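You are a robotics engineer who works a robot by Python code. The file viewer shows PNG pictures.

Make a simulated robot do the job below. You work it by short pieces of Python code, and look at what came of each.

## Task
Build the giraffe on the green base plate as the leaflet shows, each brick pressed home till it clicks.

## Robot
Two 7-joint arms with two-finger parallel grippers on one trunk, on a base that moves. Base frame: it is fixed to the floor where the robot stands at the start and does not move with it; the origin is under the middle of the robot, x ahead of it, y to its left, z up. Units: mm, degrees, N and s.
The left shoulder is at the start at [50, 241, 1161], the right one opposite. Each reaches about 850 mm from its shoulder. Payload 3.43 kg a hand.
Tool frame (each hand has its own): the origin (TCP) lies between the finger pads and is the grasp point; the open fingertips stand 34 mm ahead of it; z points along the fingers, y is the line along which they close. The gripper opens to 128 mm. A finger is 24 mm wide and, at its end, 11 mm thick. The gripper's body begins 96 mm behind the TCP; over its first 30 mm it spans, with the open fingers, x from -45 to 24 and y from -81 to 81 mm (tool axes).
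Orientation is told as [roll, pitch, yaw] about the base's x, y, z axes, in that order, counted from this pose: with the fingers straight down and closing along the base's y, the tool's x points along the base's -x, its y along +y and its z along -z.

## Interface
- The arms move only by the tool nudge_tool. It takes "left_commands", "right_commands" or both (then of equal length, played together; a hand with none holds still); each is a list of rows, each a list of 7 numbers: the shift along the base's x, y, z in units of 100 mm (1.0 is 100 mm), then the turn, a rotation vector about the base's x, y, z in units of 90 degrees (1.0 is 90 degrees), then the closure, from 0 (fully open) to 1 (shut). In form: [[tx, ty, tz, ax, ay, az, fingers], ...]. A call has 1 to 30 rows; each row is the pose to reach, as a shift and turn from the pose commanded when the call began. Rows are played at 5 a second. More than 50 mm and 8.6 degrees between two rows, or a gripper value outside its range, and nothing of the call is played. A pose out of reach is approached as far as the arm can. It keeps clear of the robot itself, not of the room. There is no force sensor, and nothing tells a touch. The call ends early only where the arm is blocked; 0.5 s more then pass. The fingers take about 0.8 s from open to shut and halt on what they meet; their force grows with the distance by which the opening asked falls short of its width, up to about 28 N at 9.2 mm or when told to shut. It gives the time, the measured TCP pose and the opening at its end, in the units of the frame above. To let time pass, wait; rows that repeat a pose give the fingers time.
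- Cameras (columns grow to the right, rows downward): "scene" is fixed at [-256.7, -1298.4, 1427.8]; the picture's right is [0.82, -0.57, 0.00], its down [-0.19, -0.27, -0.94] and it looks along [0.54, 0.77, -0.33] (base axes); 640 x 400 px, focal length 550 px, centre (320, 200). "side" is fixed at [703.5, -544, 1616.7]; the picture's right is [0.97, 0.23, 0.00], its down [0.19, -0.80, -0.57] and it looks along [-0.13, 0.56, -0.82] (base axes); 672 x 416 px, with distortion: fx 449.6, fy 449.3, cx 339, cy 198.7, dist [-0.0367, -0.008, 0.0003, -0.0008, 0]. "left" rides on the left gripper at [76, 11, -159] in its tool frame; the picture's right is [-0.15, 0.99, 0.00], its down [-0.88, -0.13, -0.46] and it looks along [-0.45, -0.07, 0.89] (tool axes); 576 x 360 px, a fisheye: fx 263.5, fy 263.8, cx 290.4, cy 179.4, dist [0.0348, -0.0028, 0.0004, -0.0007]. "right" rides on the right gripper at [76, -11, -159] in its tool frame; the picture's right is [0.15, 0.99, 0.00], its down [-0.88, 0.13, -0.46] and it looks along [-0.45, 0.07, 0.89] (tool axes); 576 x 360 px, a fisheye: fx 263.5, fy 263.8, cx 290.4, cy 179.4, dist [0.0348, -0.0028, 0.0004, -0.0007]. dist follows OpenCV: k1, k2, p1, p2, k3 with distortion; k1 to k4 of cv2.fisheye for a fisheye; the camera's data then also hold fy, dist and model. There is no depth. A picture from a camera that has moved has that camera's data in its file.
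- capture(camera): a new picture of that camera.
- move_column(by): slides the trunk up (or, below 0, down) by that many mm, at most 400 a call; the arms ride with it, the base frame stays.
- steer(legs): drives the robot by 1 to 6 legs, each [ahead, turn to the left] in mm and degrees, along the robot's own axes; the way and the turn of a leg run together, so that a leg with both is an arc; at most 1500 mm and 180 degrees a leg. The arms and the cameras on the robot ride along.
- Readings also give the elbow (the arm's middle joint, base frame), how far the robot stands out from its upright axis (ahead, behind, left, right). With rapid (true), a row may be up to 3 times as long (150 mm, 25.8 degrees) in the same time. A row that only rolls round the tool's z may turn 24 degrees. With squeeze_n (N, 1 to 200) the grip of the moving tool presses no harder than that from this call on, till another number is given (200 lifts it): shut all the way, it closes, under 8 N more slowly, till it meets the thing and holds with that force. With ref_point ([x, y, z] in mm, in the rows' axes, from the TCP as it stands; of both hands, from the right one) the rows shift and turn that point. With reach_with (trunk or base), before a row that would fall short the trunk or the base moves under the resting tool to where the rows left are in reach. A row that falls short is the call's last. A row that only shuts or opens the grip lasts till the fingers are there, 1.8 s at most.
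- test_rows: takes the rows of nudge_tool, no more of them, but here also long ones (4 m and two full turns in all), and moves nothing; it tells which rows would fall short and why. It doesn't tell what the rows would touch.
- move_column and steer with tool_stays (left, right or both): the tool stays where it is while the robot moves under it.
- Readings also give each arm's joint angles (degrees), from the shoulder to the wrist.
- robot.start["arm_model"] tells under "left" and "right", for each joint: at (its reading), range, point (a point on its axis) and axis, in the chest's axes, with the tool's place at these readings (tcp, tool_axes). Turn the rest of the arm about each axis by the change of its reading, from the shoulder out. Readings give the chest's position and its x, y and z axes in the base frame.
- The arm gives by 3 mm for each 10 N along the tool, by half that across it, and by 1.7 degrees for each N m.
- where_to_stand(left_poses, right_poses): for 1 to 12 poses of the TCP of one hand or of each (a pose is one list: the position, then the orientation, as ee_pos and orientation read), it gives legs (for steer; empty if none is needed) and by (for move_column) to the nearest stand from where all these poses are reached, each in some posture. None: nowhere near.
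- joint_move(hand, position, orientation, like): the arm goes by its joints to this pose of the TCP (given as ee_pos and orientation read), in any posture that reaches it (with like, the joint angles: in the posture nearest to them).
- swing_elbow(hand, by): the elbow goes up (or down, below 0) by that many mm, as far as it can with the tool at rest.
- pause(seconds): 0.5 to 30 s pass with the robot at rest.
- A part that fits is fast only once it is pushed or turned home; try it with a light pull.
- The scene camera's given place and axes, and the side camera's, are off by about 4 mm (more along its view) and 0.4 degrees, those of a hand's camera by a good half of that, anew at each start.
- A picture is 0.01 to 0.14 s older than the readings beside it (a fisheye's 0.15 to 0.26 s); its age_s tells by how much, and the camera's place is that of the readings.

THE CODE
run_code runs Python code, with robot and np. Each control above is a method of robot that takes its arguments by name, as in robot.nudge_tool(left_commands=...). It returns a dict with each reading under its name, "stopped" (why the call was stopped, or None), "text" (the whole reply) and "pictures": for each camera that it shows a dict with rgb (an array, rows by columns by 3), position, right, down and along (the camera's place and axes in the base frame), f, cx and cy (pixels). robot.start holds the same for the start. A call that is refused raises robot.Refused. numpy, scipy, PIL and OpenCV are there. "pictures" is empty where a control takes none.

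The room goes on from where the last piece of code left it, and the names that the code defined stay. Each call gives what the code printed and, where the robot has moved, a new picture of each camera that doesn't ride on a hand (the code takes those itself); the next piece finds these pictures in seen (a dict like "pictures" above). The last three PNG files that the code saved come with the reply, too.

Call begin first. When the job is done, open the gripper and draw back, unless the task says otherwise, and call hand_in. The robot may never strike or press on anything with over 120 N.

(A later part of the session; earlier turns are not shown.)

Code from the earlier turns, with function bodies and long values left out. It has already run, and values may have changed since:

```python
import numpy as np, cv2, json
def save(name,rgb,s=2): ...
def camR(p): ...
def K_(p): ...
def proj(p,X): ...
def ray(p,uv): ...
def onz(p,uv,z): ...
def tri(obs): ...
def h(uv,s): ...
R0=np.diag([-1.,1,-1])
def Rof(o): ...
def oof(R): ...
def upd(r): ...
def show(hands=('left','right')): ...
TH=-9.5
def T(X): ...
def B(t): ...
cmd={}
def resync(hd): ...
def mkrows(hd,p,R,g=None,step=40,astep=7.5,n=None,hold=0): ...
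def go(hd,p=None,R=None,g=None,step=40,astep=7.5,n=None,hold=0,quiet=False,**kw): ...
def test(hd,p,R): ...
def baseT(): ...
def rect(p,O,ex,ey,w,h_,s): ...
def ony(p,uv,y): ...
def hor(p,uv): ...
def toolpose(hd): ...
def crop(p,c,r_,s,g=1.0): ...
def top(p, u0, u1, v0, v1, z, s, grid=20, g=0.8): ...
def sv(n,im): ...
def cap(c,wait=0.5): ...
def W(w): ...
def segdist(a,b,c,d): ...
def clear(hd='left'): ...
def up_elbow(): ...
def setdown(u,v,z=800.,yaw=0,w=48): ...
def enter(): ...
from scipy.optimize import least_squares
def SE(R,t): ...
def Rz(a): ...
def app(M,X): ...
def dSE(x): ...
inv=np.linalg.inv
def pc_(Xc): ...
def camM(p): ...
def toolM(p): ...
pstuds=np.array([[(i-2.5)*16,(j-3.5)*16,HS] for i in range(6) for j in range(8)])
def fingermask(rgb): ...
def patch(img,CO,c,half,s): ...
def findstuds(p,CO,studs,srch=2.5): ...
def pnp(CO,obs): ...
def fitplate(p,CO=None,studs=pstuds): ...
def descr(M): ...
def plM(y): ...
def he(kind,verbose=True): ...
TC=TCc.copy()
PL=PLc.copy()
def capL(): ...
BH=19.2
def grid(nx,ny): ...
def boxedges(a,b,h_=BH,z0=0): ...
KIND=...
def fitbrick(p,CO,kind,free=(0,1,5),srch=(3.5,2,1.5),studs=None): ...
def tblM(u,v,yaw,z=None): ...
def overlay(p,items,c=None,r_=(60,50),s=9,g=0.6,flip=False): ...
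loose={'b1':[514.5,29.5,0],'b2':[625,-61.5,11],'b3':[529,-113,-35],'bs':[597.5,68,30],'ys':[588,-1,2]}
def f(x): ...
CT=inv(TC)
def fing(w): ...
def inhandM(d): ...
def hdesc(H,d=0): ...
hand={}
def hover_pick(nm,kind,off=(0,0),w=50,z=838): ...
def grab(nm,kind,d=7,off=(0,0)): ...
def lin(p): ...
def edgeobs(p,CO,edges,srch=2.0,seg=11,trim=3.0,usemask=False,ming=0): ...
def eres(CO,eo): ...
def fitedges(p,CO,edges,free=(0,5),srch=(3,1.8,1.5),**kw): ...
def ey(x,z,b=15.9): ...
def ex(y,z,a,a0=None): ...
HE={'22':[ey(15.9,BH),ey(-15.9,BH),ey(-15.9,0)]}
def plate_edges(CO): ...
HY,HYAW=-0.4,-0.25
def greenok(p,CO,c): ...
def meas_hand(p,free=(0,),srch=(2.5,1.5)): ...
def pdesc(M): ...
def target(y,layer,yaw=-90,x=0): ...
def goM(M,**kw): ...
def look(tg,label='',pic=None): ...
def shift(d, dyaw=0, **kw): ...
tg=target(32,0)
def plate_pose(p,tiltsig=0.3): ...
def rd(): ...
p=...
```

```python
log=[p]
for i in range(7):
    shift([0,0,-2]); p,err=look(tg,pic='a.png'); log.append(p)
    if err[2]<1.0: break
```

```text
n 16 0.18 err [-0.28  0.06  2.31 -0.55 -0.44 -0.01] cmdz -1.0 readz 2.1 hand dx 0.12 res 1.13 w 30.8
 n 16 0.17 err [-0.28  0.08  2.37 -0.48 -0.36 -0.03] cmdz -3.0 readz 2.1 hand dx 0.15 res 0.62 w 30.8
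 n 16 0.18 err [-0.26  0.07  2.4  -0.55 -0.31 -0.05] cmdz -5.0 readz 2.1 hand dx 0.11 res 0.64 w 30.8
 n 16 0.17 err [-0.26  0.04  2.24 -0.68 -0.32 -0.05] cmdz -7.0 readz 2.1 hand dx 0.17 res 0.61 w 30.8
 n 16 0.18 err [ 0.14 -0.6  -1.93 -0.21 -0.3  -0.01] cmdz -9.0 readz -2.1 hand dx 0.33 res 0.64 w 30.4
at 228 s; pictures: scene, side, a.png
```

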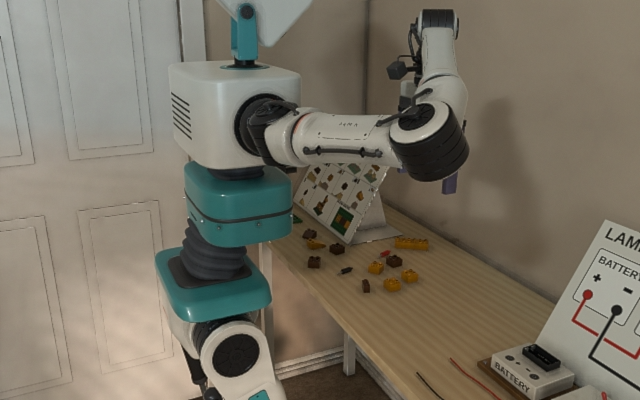

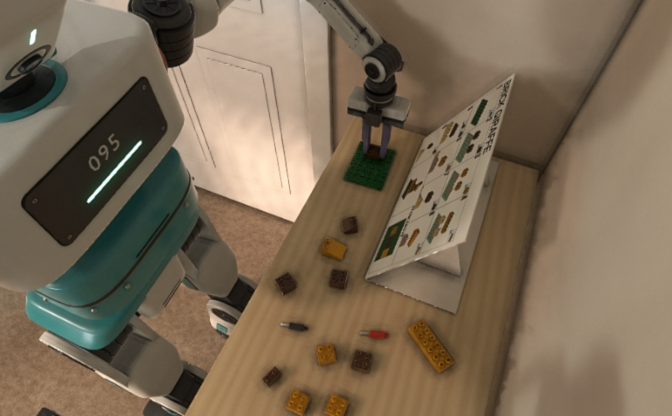

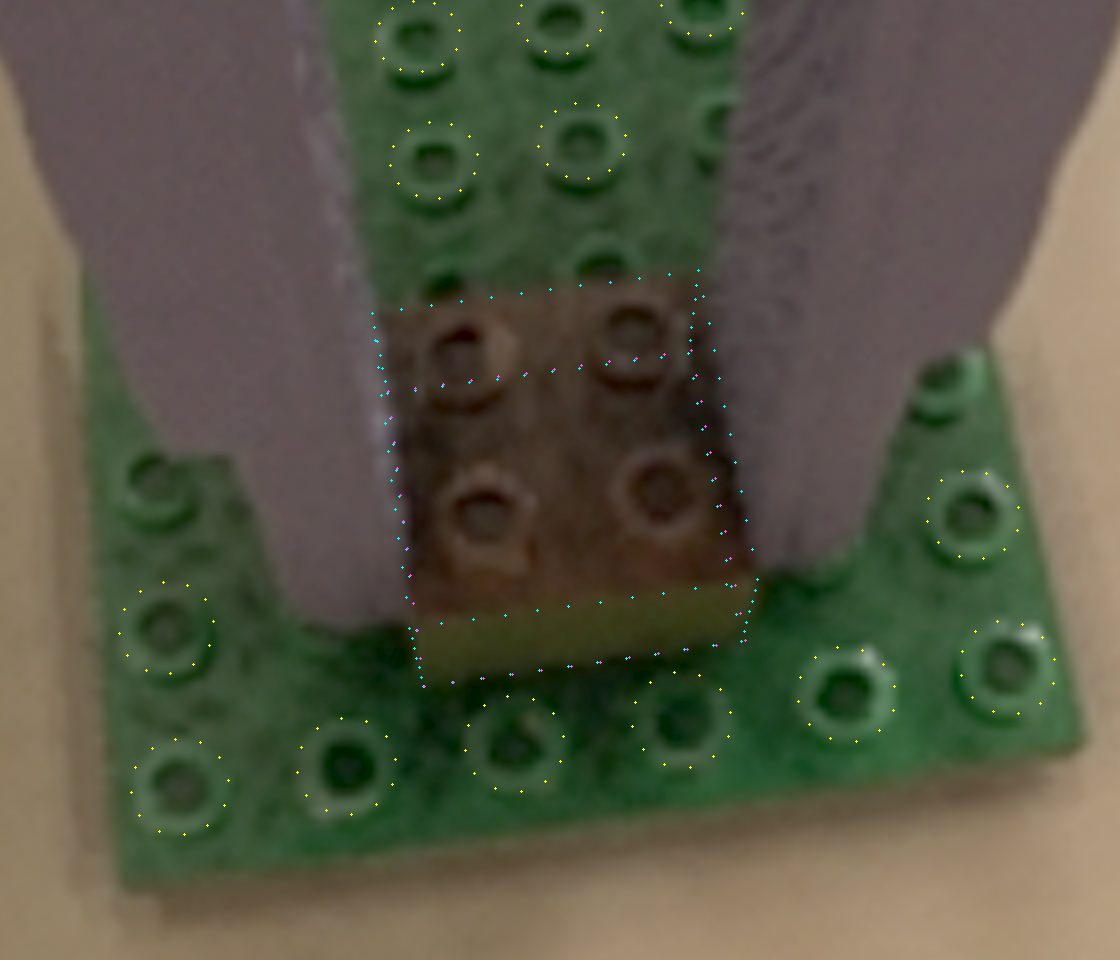

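```python
shift([0,0,7]); p,err=look(tg,'neutral'); pn=p
shift([0,0,3.5]); p,err=look(tg,'pull'); pp_=p
a=cv2.cvtColor(pn['rgb'],cv2.COLOR_RGB2GRAY).astype(np.float32); b=cv2.cvtColor(pp_['rgb'],cv2.COLOR_RGB2GRAY).astype(np.float32)
print('leaflet shift px',cv2.phaseCorrelate(a[40:200,420:540],b[40:200,420:540],cv2.createHanningWindow((120,160),cv2.CV_32F)))
shift([0,0,-3.5]); 
go('left',g=W(44),hold=2,quiet=True)
shift([0,0,35],step=12)
p=capL(); CP,n,e=plate_pose(p); print(n,e,descr(p['M']@CP),descr(p['Mr']@CP))
sv('a.png',overlay(p,[(CP@tg,KIND['22']['st'],KIND['22']['E'])],r_=(60,50),s=9,flip=True))
save('l.png',p['rgb'],2)
```

```text
neutral n 16 0.18 err [ 0.15 -0.63 -1.96 -0.22 -0.34 -0.01] cmdz -2.0 readz -2.6 hand dx 0.22 res 0.84 w 30.4
pull n 16 0.21 err [ 0.13 -0.65 -1.99 -0.22 -0.21 -0.02] cmdz 1.5 readz 0.3 hand dx 0.38 res 1.03 w 30.4
leaflet shift px ((-1.5853848705946731, -1.1797939879657235), 0.9456747268637021)
23 0.17950977608743854 [577.55 252.83 770.68   0.64  -0.13   2.11] [576.87 252.18 770.6    0.34  -0.03   2.32]
at 233 s; pictures: scene, side, a.png, l.png
```

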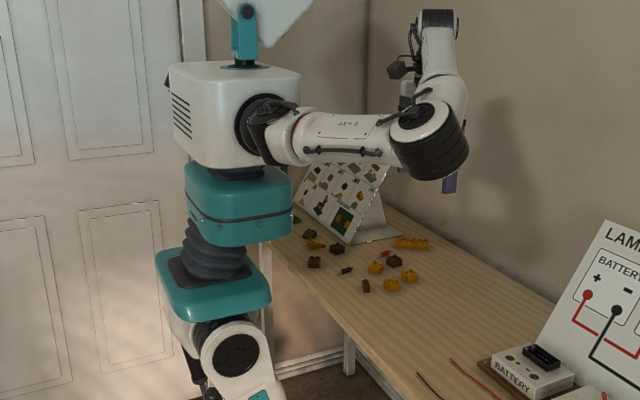

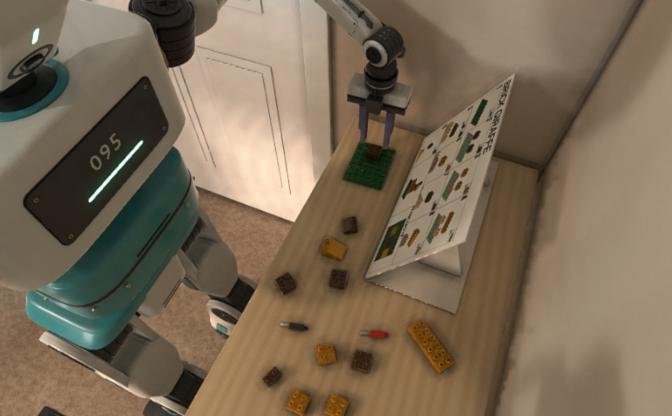

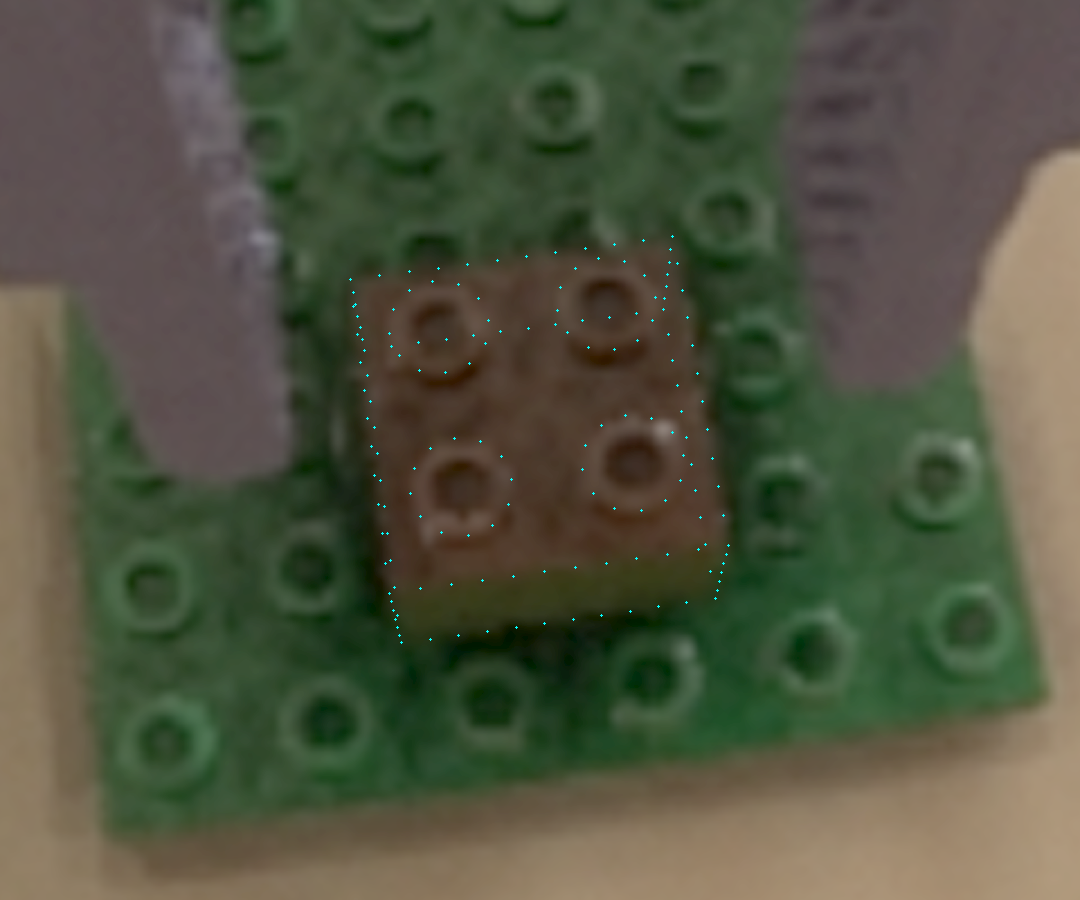

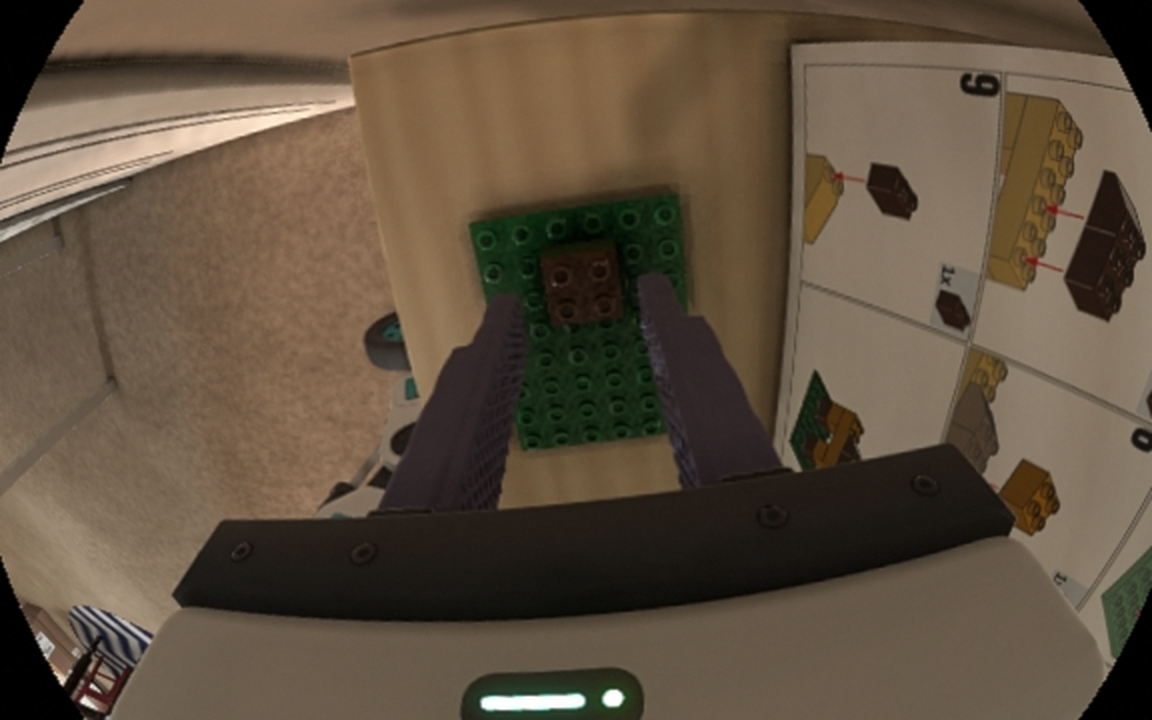

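```python
ZT=765.0
def updPL(p,CP,a=1.0):
    global PL
    d=(descr(p['M']@CP)+descr(p['Mr']@CP))/2; o=descr(PL)
    PL=plM([o[0]+a*(d[0]-o[0]),o[1]+a*(d[1]-o[1]),770.6,o[5]+a*(d[5]-o[5])]); print('PL',descr(PL)[[0,1,5]])
updPL(p,CP)
def grab(nm,kind,d=7,off=(0,0)):
    u,v,yaw=loose[nm]; o=Rz(yaw)@np.array([off[0],off[1],0]); u+=o[0]; v+=o[1]
    go('left',B([u,v,ZT+34+d+12]),[0,0,TH+yaw],quiet=True)
    go('left',B([u,v,ZT+34+d]),step=6,hold=1)
    go('left',g=W(16),hold=3,quiet=True)
    p=capL(); d=d+0.5*(p['tcp'][2]-cmd['left'][0][2])
    H0=inhandM(d)@SE(Rz(HYAW),[-off[0]+0.5,HY,0])
    CO,eo,res=fitedges(p,CT@H0,HE[kind],free=(0,),srch=(3.5,2,1.5)); print('gripped w',p['w'],'d',round(d,1),hdesc(TC@CO,d),res)
    go('left',B([u,v,ZT+34+d+45]),quiet=True,step=15)
    p=capL(); CO,eo,res=fitedges(p,CO,HE[kind],free=(0,),srch=(2.5,1.5)); print('lifted  w',p['w'],hdesc(TC@CO,d),res)
    C2,eo,res=fitedges(p,CO,HE[kind],free=(0,2,5),srch=(1.5,1.5)); print('   free z,yaw',hdesc(TC@C2,d),res)
    hand.update(H=TC@CO,kind=kind,d=d,nm=nm,p=p)
    sv('hand.png',overlay(p,[(CO,KIND[kind]['st'],KIND[kind]['E'])],r_=(45,40) if kind!='26' else (60,75),s=11 if kind!='26' else 7,flip=True))
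def travel(u,v,z,yaw):
    # joint 7 is limited, so turn the short way through yaw 0
    go('left',B([u,v,z]),[0,0,TH+yaw],quiet=True)
travel(570,270,890,-85); travel(530,-60,880,-40)
hover_pick('b3','22'); grab('b3','22',7.5)
```

```text
PL [577.21 252.51   2.21]
b3 4 0.21 [ 530.33 -111.59  -34.6 ] q [66.1, 34.9, -98.3, 129.0, 60.9, -85.8, 62.5]
left T [ 528.5 -111.2  805.8] o [-0.1, 0.0, -44.0] err [-1.74  0.68 -0.7 ] [-0.07  0.07  0.1 ] w 50.5 elbT [ 544.37  181.13 1093.4 ] q [64.0, 34.0, -101.5, 125.4, 57.1, -82.4, 61.3]
gripped w 30.5 d 7.2 [-0.55 -0.4   0.   -0.    0.   -0.25] [ 0.31  0.08 -0.22 -0.48 -0.05  0.4 ]
lifted  w 30.5 [-0.42 -0.4   0.   -0.    0.   -0.25] [ 0.51  0.27 -0.   -0.24 -0.08 -0.18]
   free z,yaw [ 0.38 -0.4  -2.33 -0.    0.   -1.04] [ 0.04 -0.03 -0.01 -0.05 -0.02  0.08]
at 243 s; pictures: scene, side, hand.png
```

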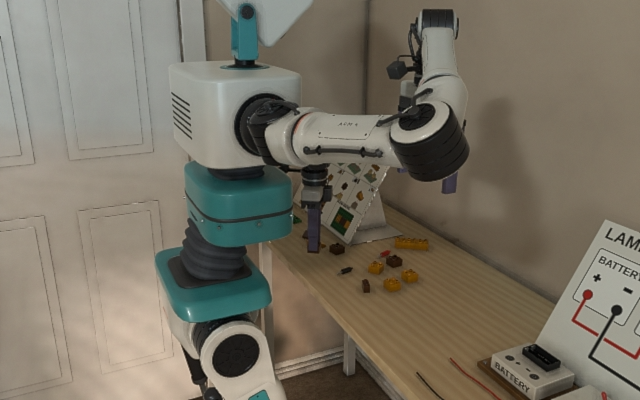

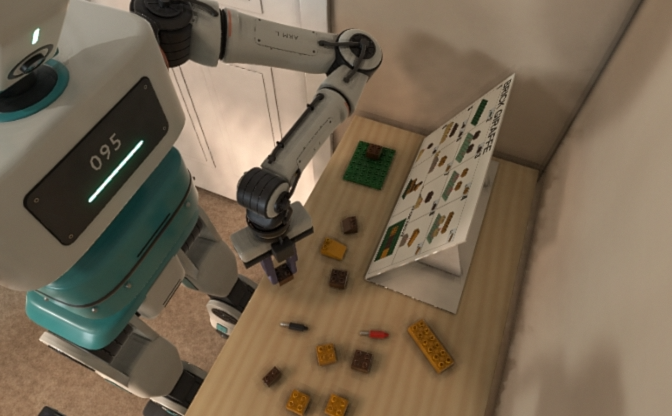

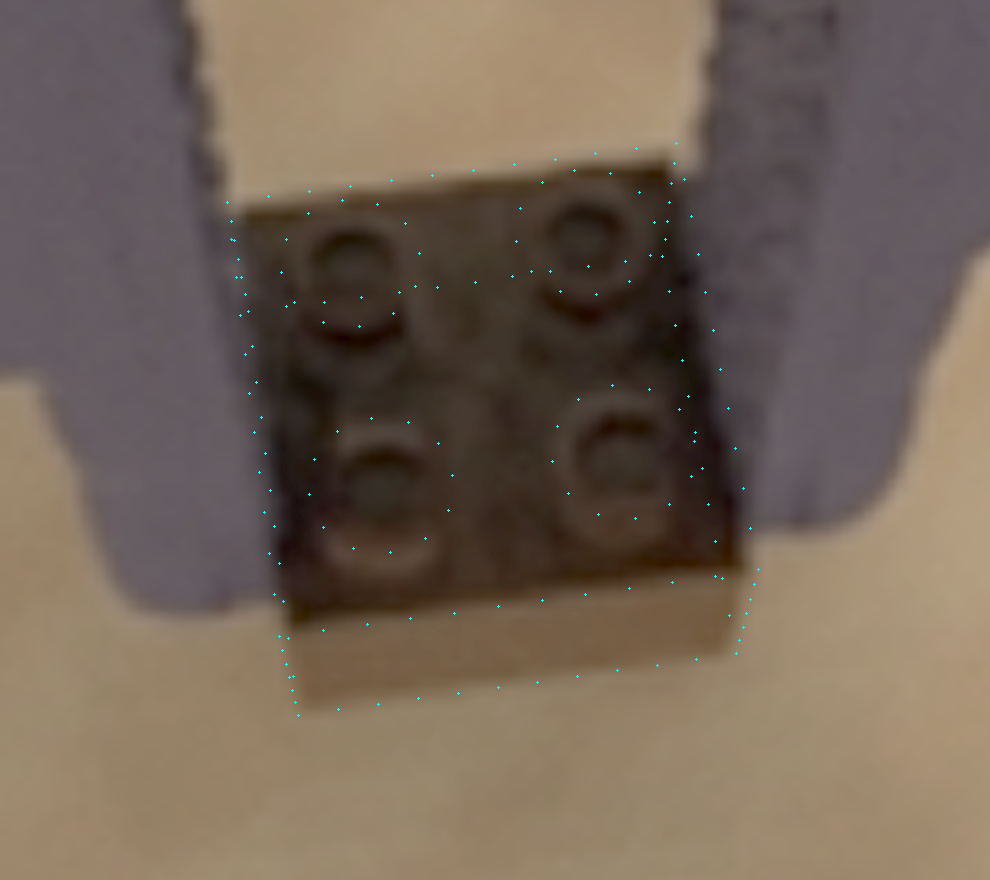

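```python
ZC=4.3   # height of a brick resting on the studs before it clicks
def redepth(dz):
    # the held brick is dz higher in the hand than thought: slide the estimate along the camera ray
    H=hand['H']; c=(inv(H)@TC)[:3,3]-np.array([0,0,BH]); hand['H']=H@SE(np.eye(3),[c[0]/c[2]*dz,0,dz]); hand['d']-=dz
def approach(tg,lookf=None,tol=0.5,z1=35,bias=(0,0)):
    lookf=lookf or look; bias=np.array(bias,float)
    goM(PL@SE(np.eye(3),[bias[0],bias[1],z1])@tg@inv(hand['H']),quiet=True)
    p,err=lookf(tg,'high')
    shift([bias[0]-err[0],bias[1]-err[1],10-err[2]],dyaw=-err[5],step=12)
    for i in range(6):
        p,err=lookf(tg,'hover'); e=err[:2]-bias
        if np.hypot(*e)<tol and i>0: break
        shift([-e[0]*0.8,-e[1]*0.8,(7.5-err[2])*0.7],dyaw=-err[5]*0.7 if abs(err[5])>0.3 else 0)
    return p,err
def touch(tg,err,lookf=None,pic='a.png'):
    lookf=lookf or look
    shift([0,0,ZC-err[2]-1.0],step=2); p,err=lookf(tg,'touch')
    z0=err[2]; shift([0,0,-1.5]); p,err=lookf(tg,'touch',pic=pic)
    while z0-err[2]>0.6 and err[2]>1.5:
        z0=err[2]; shift([0,0,-1.5]); p,err=lookf(tg,'touch',pic=pic)
    return p,err
tg=target(-32,0)
travel(560,150,880,-60)
p,err=approach(tg); p,err=touch(tg,err)
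```

```text
high n 31 0.18 err [ 0.58 -0.83 34.41  0.15 -0.32 -0.07] cmdz 35.0 readz 34.4 hand dx 0.09 res 0.63 w 30.5
hover n 29 0.19 err [-0.39  0.89 10.58 -0.4  -0.38  0.03] cmdz 10.6 readz 9.8 hand dx 0.45 res 1.30 w 30.5
hover n 29 0.20 err [-0.76 -0.14  8.6  -0.27 -0.19  0.01] cmdz 8.4 readz 8.1 hand dx 0.43 res 1.34 w 30.5
hover n 29 0.20 err [ 0.54  0.18  7.49 -0.25 -0.34 -0.  ] cmdz 7.7 readz 7.1 hand dx 0.17 res 0.62 w 30.5
hover n 29 0.15 err [-0.28  0.11  7.38 -0.09 -0.35 -0.  ] cmdz 7.7 readz 7.3 hand dx 0.17 res 0.66 w 30.5
touch n 29 0.23 err [-0.16  0.14  3.85 -0.22 -0.38  0.19] cmdz 3.6 readz 4.9 hand dx 0.04 res 0.86 w 30.5
touch n 29 0.22 err [-0.13  0.15  3.73 -0.28 -0.27  0.21] cmdz 2.1 readz 4.6 hand dx -0.15 res 0.95 w 30.5
at 253 s; pictures: scene, side, a.png
```

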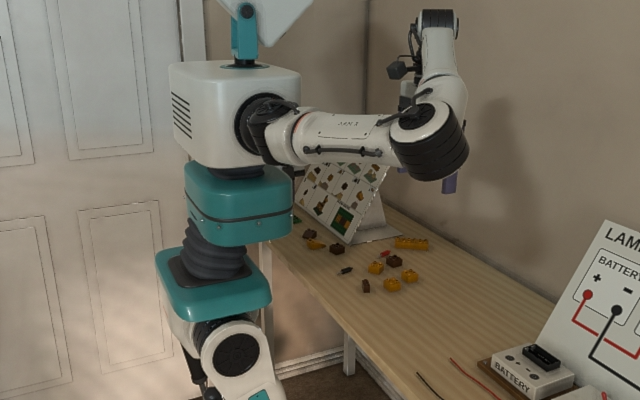

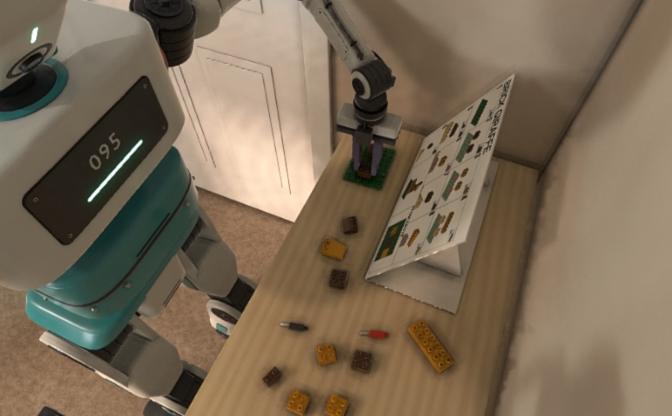

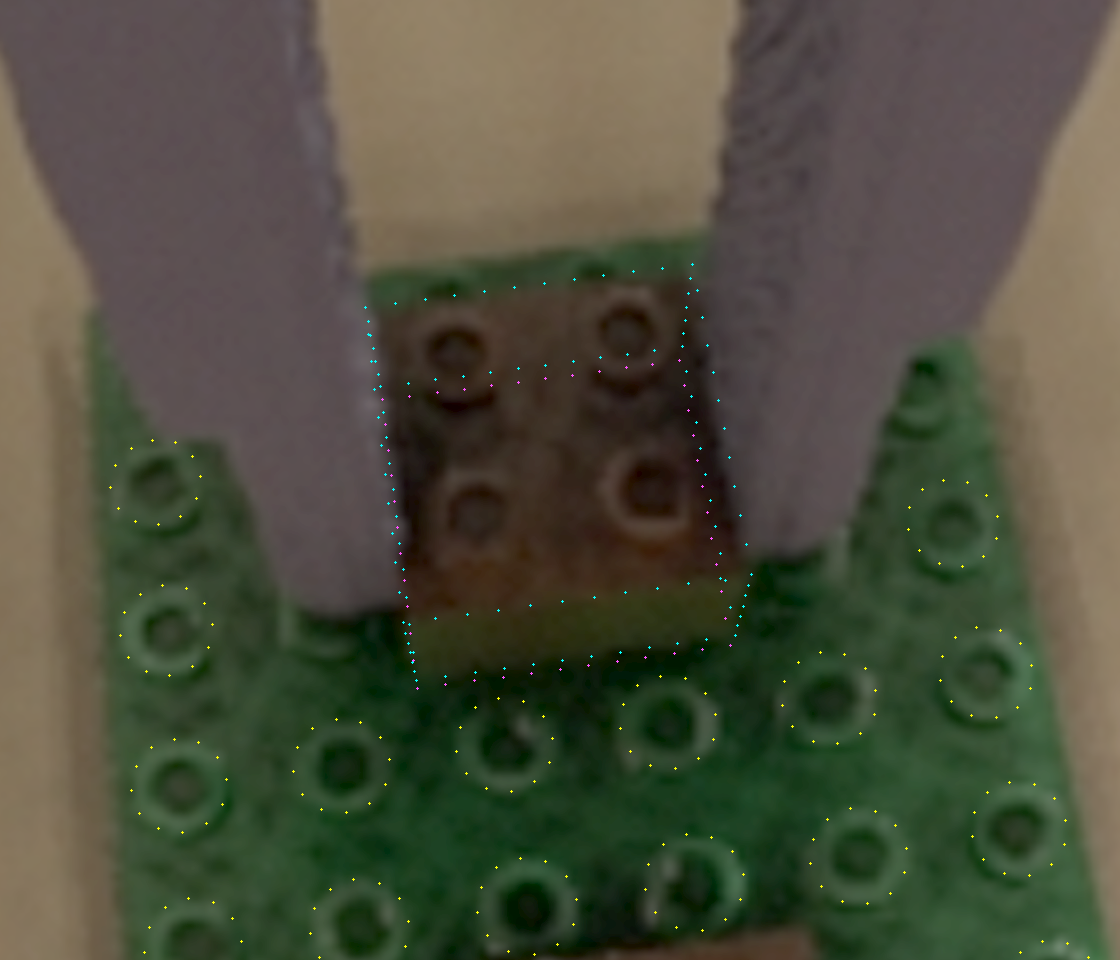

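```python
def press(tg,err,lookf=None,maxover=17,first=5,pic='a.png'):
    lookf=lookf or look; z0=err[2]; c0=cmd['left'][0].copy(); tot=0
    while True:
        s_=first if tot==0 else 2; shift([0,0,-s_],step=2); tot+=s_
        p,err=lookf(tg,f'press {tot}',pic=pic)
        if z0-err[2]>3.0 or tot+2>=maxover: break
    print('dropped',round(z0-err[2],1)); 
    return p,err,z0-err[2]
def neutral(tg,err,lookf=None):
    lookf=lookf or look
    cz=(inv(PL)@SE(cmd['left'][1],cmd['left'][0])@hand['H'])[2,3]-tg[2,3]
    shift([0,0,err[2]-cz]); return lookf(tg,'neutral')
def pull(tg,lookf=None,dz=3.0):
    lookf=lookf or look
    p0=capL(); shift([0,0,dz]); p,err=lookf(tg,'pull')
    a=cv2.cvtColor(p0['rgb'],cv2.COLOR_RGB2GRAY).astype(np.float32); b=cv2.cvtColor(p['rgb'],cv2.COLOR_RGB2GRAY).astype(np.float32)
    print('   scene shift px',np.array(cv2.phaseCorrelate(a[40:200,420:540],b[40:200,420:540],cv2.createHanningWindow((120,160),cv2.CV_32F))[0]))
    shift([0,0,-dz-0.5]); return p,err
p,err,drop=press(tg,err)
```

```text
press 5 n 28 0.18 err [-0.07  0.19  0.72 -0.16 -0.1   0.22] cmdz -2.9 readz -0.1 hand dx -0.15 res 0.94 w 30.5
dropped 3.0
at 255 s; pictures: scene, side, a.png
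```

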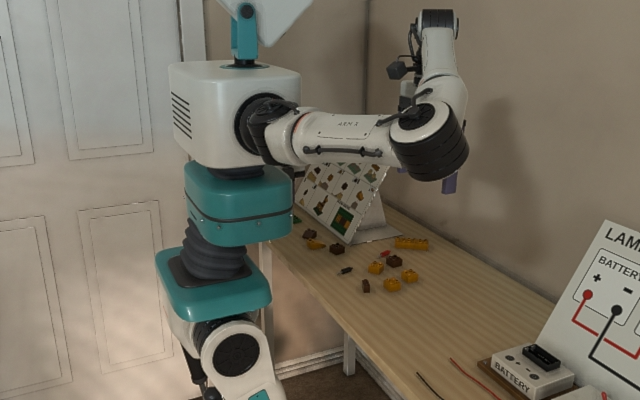

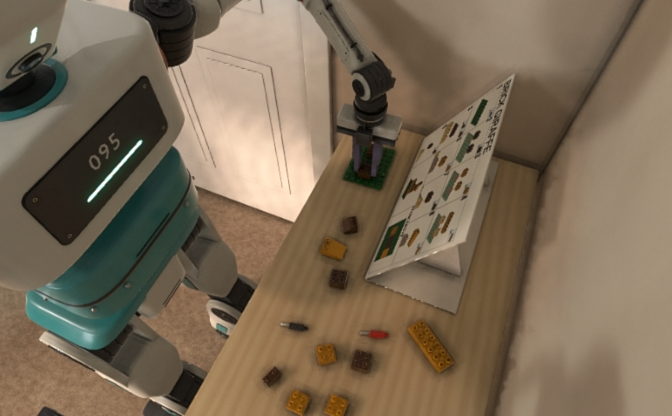

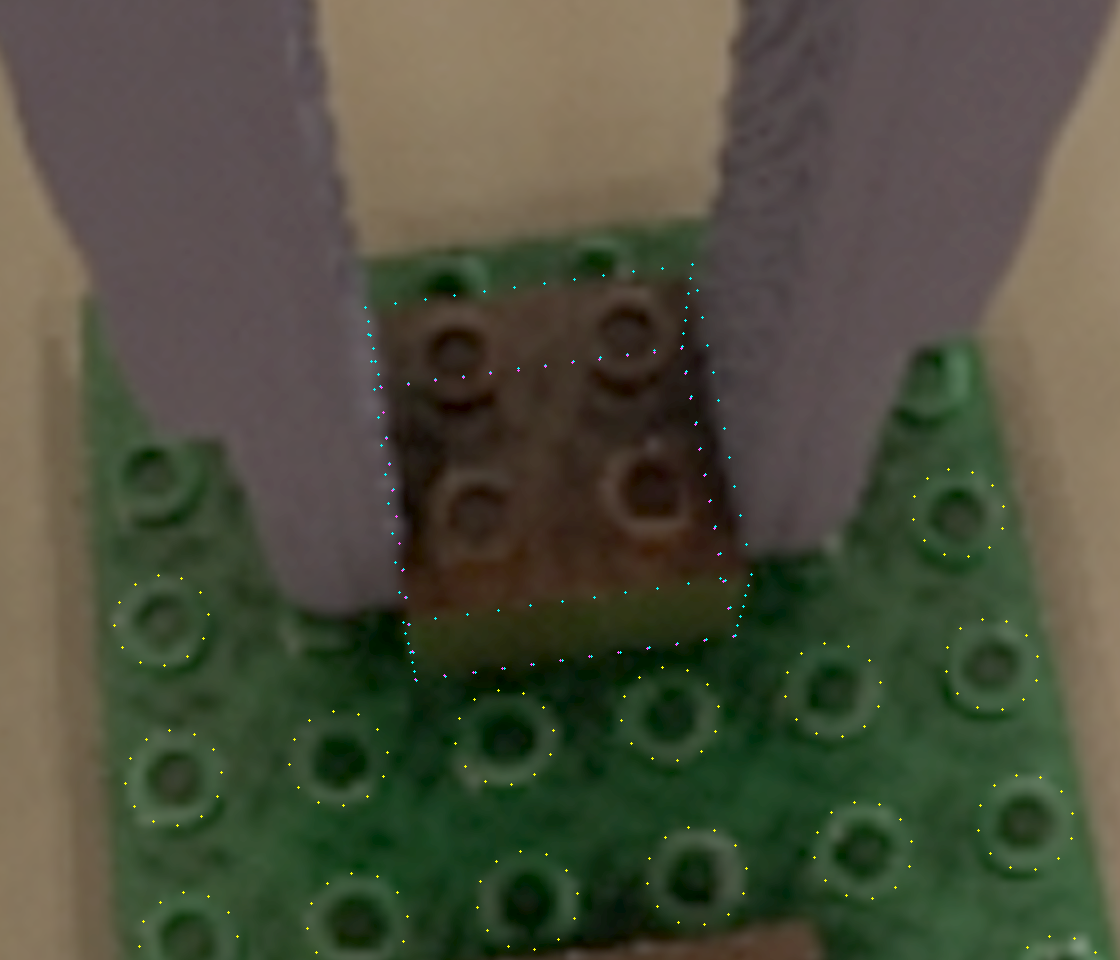

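```python
for i in range(3):
    shift([0,0,-2]); p,err=look(tg,'more')
p,err=neutral(tg,err); p,err=pull(tg)
```

```text
more n 28 0.19 err [-0.06  0.19  0.78 -0.22 -0.11  0.22] cmdz -4.9 readz -0.2 hand dx 0.05 res 1.18 w 30.5
more n 28 0.18 err [-0.04  0.18  0.71 -0.16 -0.06  0.23] cmdz -6.9 readz -0.2 hand dx 0.04 res 1.22 w 30.5
more n 28 0.19 err [-0.03  0.18  0.69 -0.15 -0.03  0.23] cmdz -8.9 readz -0.2 hand dx 0.03 res 1.13 w 30.5
neutral n 28 0.20 err [-0.07  0.21  0.75 -0.11 -0.08  0.2 ] cmdz 0.7 readz -0.2 hand dx 0.03 res 1.17 w 30.5
pull n 28 0.19 err [-0.07  0.2   0.78 -0.23 -0.09  0.19] cmdz 3.7 readz 3.0 hand dx 0.04 res 1.26 w 30.5
   scene shift px [-2.44  1.02]
at 261 s; pictures: scene, side
```

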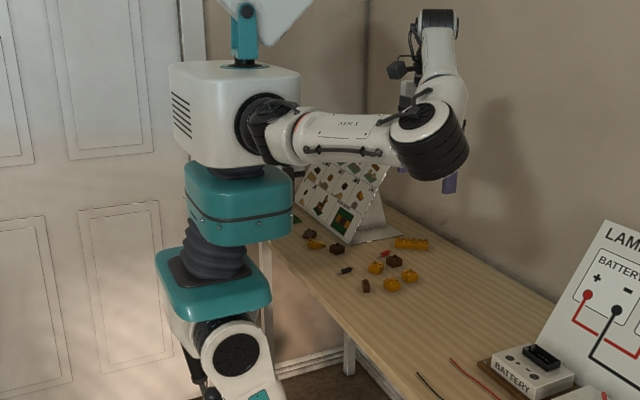

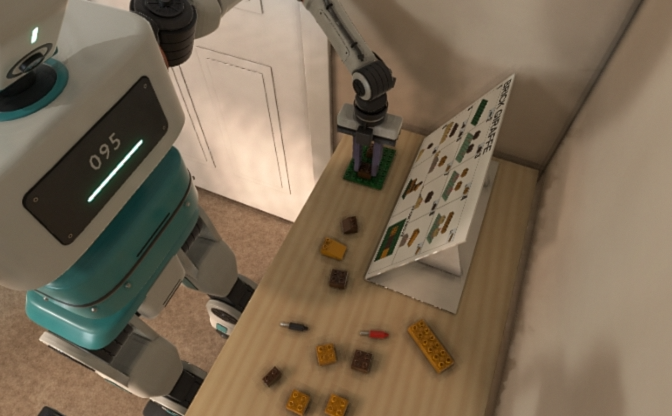

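```python
def release(w=44,up=35):
    go('left',g=W(w),hold=2,quiet=True); shift([0,0,up],step=12)
def goP(x,y,z,yaw,**kw):
    M=PL@SE(Rz(yaw)@R0,[x,y,z]); return go('left',M[:3,3],M[:3,:3],quiet=True,**kw)
def survey(items,poses,w=90):
    ps=[]
    for q in poses:
        goP(*q,g=W(w)); p=capL(); CP,n,e=plate_pose(p); p['CP']=CP; ps.append(p)
    updPL(p,CP)
    for nm,M,kind in items:
        O=[]
        for p in ps:
            for o in findstuds(p,p['CP']@M,KIND[kind]['st'],2.5): O.append((p['CP'],o))
        def f(x): return np.concatenate([(pc_(app(C@M@dSE(np.r_[x[:3],0,0,x[3]]),o[0]))[0]-o[1])*o[2] for C,o in O])
        r=least_squares(f,np.zeros(4),loss='soft_l1',f_scale=0.15); print(nm,'n',len(O),'off (own axes) x,y,z,yaw',r.x,'rms %.2f'%np.sqrt(np.mean(r.fun**2)))
    return ps
release()
ps=survey([('tail0',target(32,0),'22'),('head0',target(-32,0),'22')],[(0,-10,85,-90),(0,-70,85,-90),(0,0,85,0),(0,10,85,90),(0,70,85,90),(0,0,85,-45)])
p=ps[2]; sv('a.png',overlay(p,[(p['CP']@target(y,0),KIND['22']['st'],KIND['22']['E']) for y in (32,-32)],c=(290,150),r_=(90,60),s=7,flip=True))
```

```text
PL [577.1  253.3    2.04]
tail0 n 24 off (own axes) x,y,z,yaw [ 0.09  0.08  0.9  -0.12] rms 0.21
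head0 n 24 off (own axes) x,y,z,yaw [-0.17  0.01  0.68 -0.18] rms 0.18
at 278 s; pictures: scene, side, a.png
```

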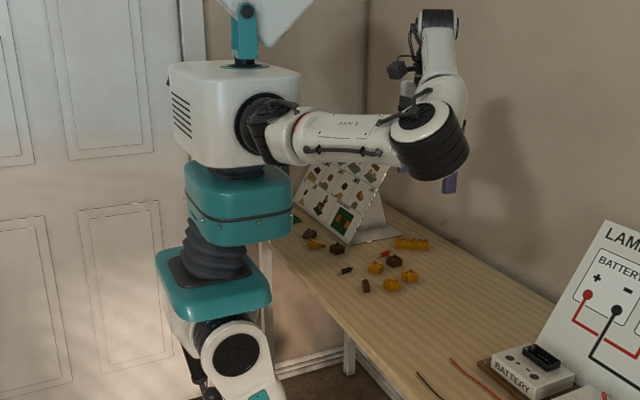

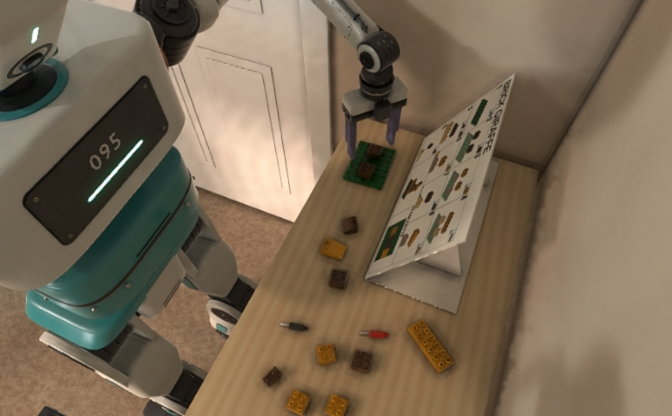

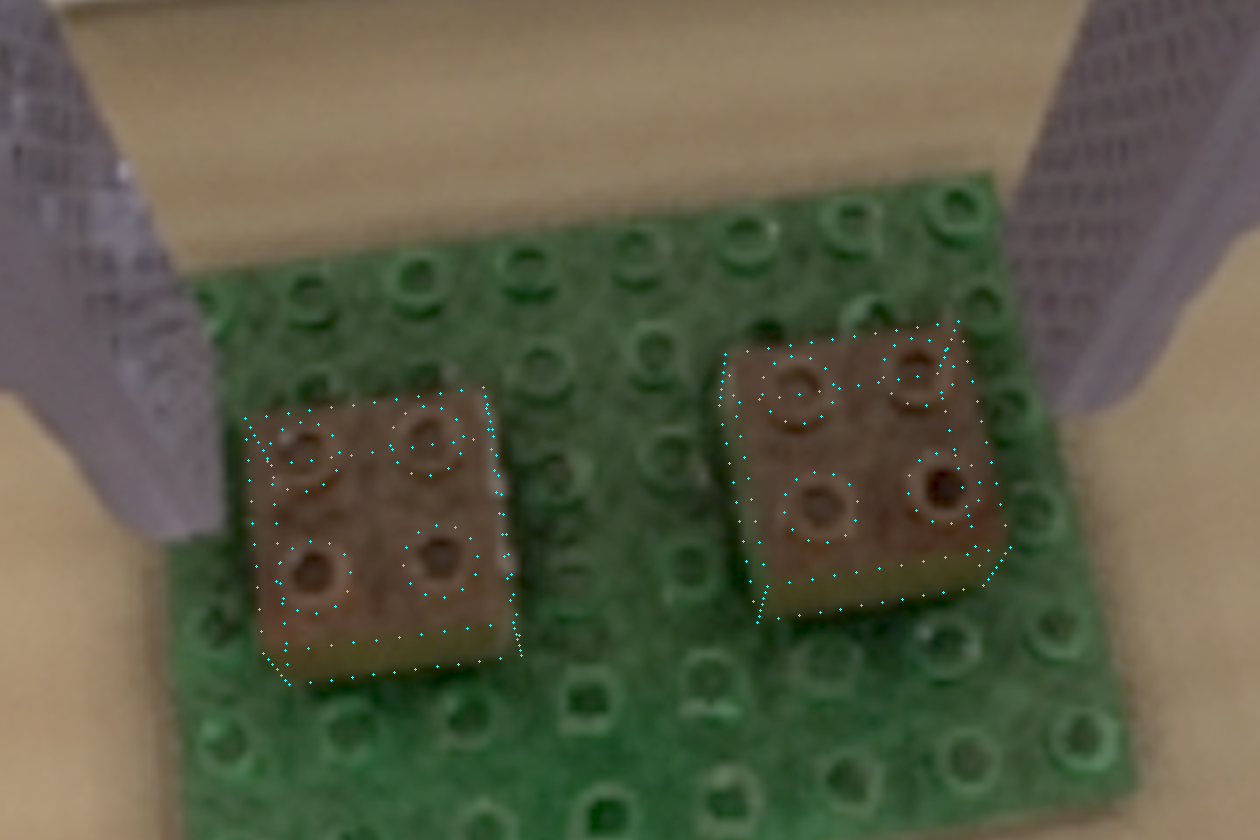

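```python
travel(580,100,900,-20); travel(700,-230,870,0)
go('left',g=0.,quiet=True); p=capL(); pR=p
sv('a.png',top(p,560,900,-340,-60,788.5,4,g=0.7))
```

```text
at 283 s; pictures: scene, side, a.png
```

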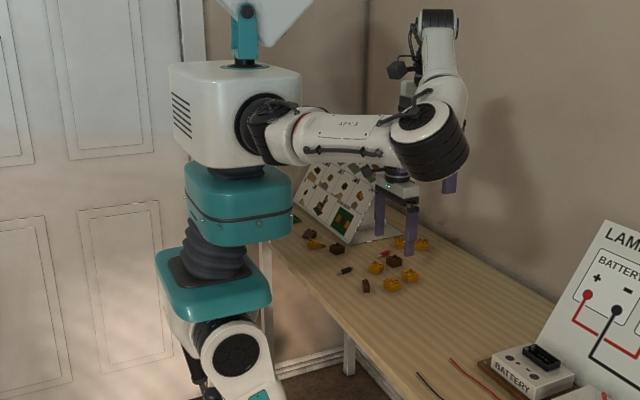

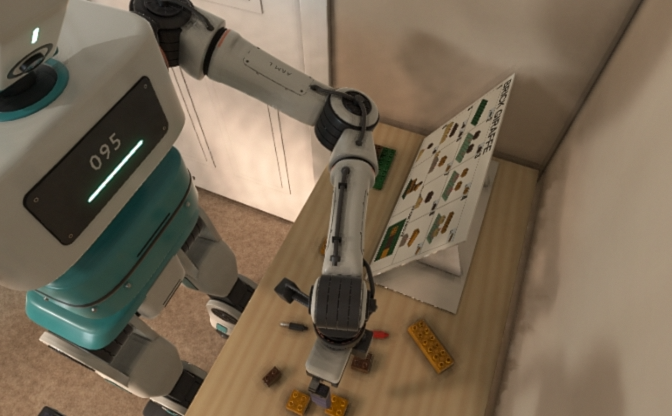

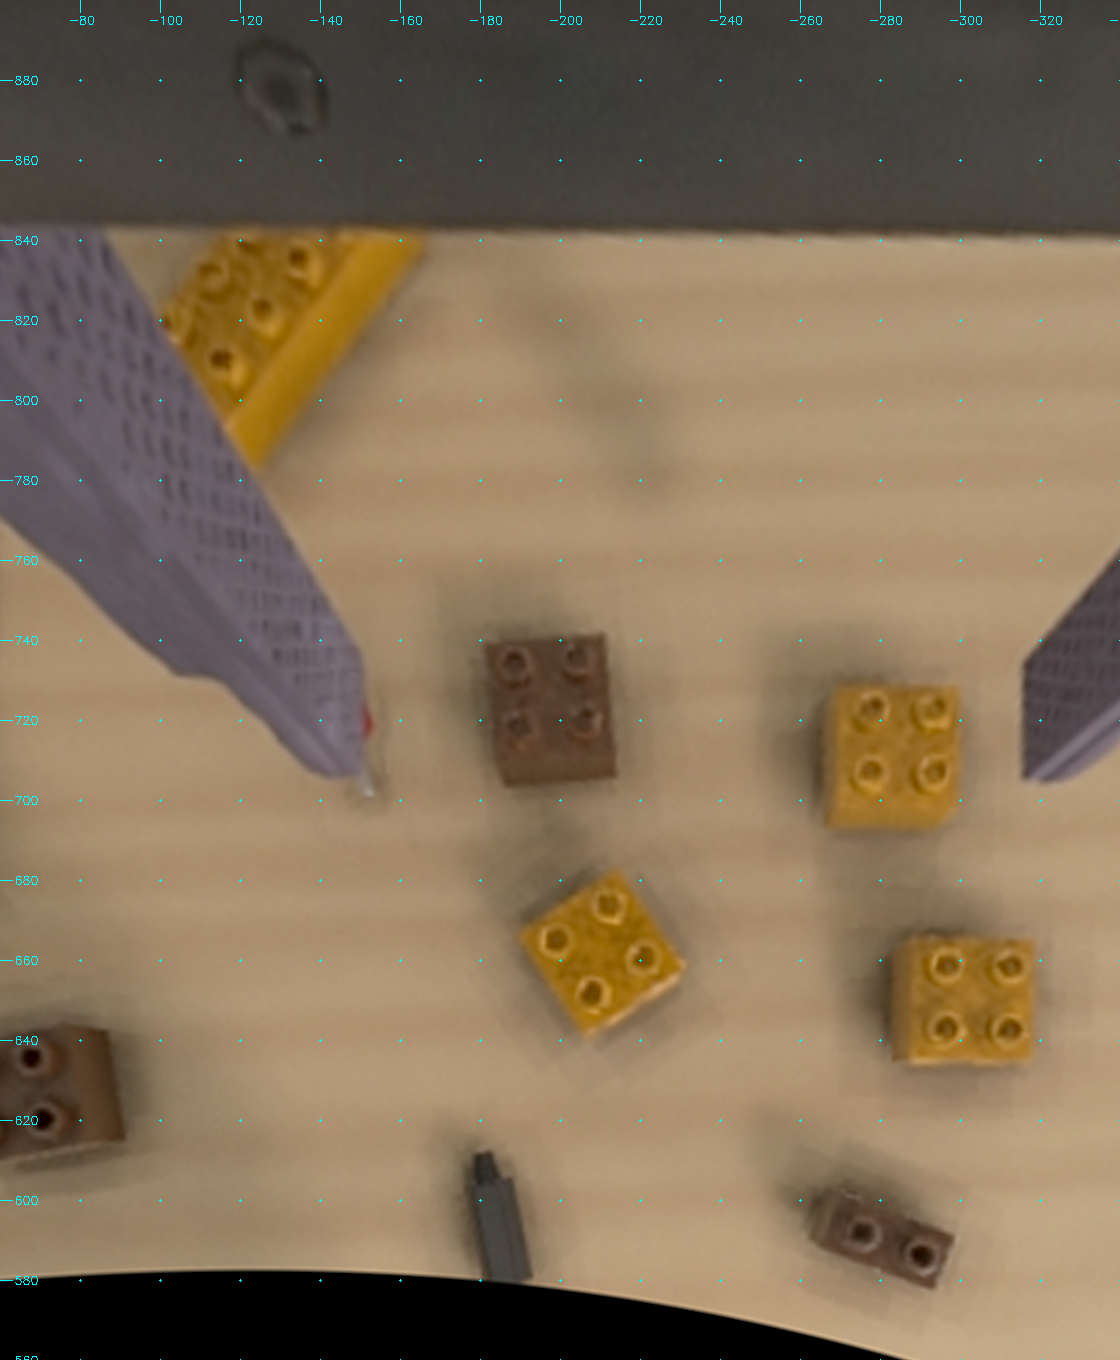

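```python
loose.update(y1=[662.7,-210,34],b4=[726.5,-197.5,5],y2=[715,-285.5,0],y3=[650.5,-304.3,-1],b12=[589,-283,-20])
hover_pick('y1','22'); grab('y1','22',5)
```

```text
y1 4 0.12 [ 663.66 -211.59   33.53] q [61.3, 13.0, -81.4, 92.2, 62.0, -92.5, 110.5]
left T [ 662.73 -210.5   803.6 ] o [0.2, -0.1, 24.0] err [-0.74  1.22 -0.4 ] [ 0.22 -0.01 -0.03] w 50.5 elbT [ 566.75   74.66 1055.7 ] q [58.6, 12.1, -83.2, 88.5, 59.3, -89.0, 108.4]
gripped w 30.5 d 4.8 [ 1.23 -0.4   0.   -0.    0.   -0.25] [-0.09 -0.42  0.22  0.24]
lifted  w 30.5 [ 0.82 -0.4  -0.   -0.    0.   -0.25] [ 1.34  0.55 -0.36 -0.5   0.06 -0.06]
   free z,yaw [ 2.36 -0.4  -4.42 -0.    0.   -1.26] [ 0.14 -0.05 -0.46 -0.22  0.18  0.38]
at 290 s; pictures: scene, side, hand.png
```

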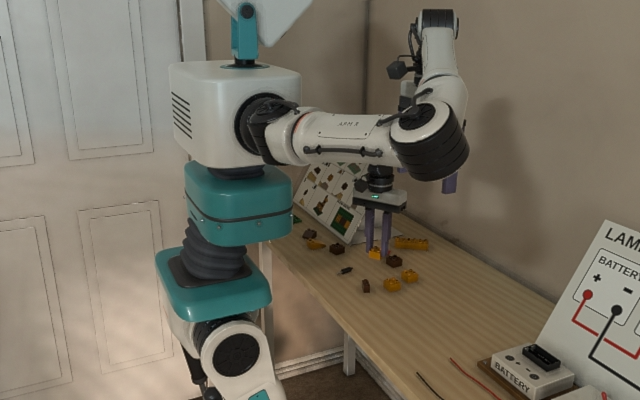

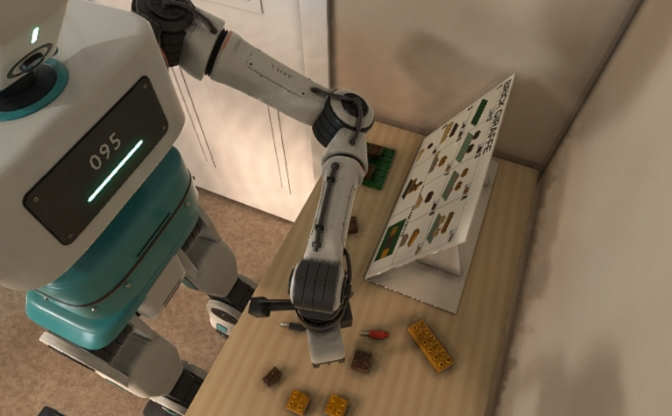

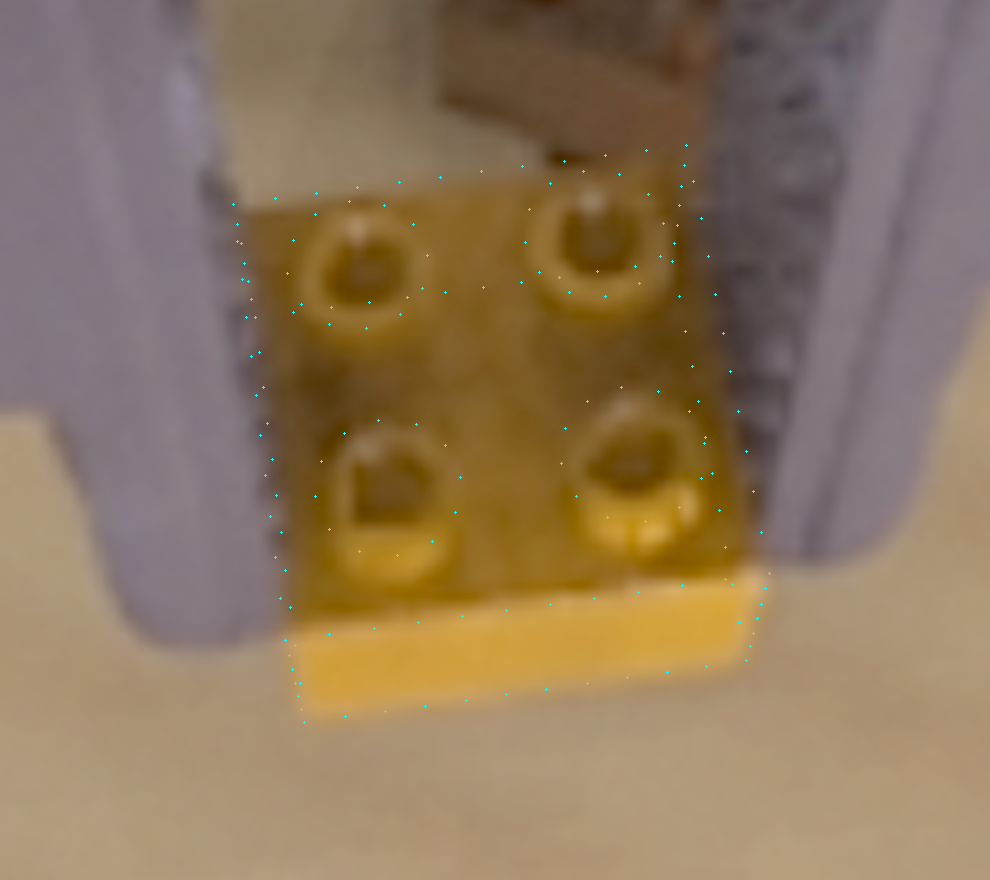

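```python
hand['H']=hand['H']@SE(np.eye(3),[-0.12,0,0])
ZC=3.3
tg=target(32,1)
travel(640,-100,900,0); travel(560,200,900,-70)
p,err=approach(tg,tol=0.4); p,err=touch(tg,err)
```

```text
high n 12 0.22 err [-0.47  0.13 34.59 -0.13  0.1   0.02] cmdz 35.0 readz 34.9 hand dx 0.11 res 1.13 w 30.5
hover n 11 0.21 err [-0.32 -0.21  9.26 -0.14  0.03  0.14] cmdz 10.4 readz 9.0 hand dx 0.17 res 1.16 w 30.5
hover n 10 0.33 err [ 1.16  0.28  9.08 -0.15 -0.06  0.04] cmdz 9.2 readz 8.7 hand dx 0.18 res 1.15 w 30.5
hover n 12 0.27 err [-0.45 -0.19  7.59 -0.37  0.17  0.23] cmdz 8.1 readz 6.9 hand dx 0.18 res 1.24 w 30.5
hover n 11 0.30 err [-0.3  -0.29  7.54 -0.28  0.13  0.15] cmdz 8.0 readz 6.9 hand dx 0.18 res 1.18 w 30.5
hover n 10 0.21 err [ 0.27  0.5   7.18 -0.26  0.04  0.27] cmdz 8.0 readz 8.0 hand dx 0.21 res 1.22 w 30.5
hover n 12 0.18 err [-0.25 -0.46  7.71 -0.26  0.19  0.18] cmdz 8.2 readz 8.3 hand dx 0.18 res 1.13 w 30.5
touch n 11 0.28 err [ 0.11 -0.02  3.59 -0.37  0.14  0.25] cmdz 2.6 readz 3.2 hand dx 0.25 res 1.35 w 30.5
touch n 11 0.35 err [ 0.08 -0.01  3.54 -0.15  0.06  0.21] cmdz 1.1 readz 2.9 hand dx 0.32 res 1.29 w 30.5
at 305 s; pictures: scene, side, a.png
```

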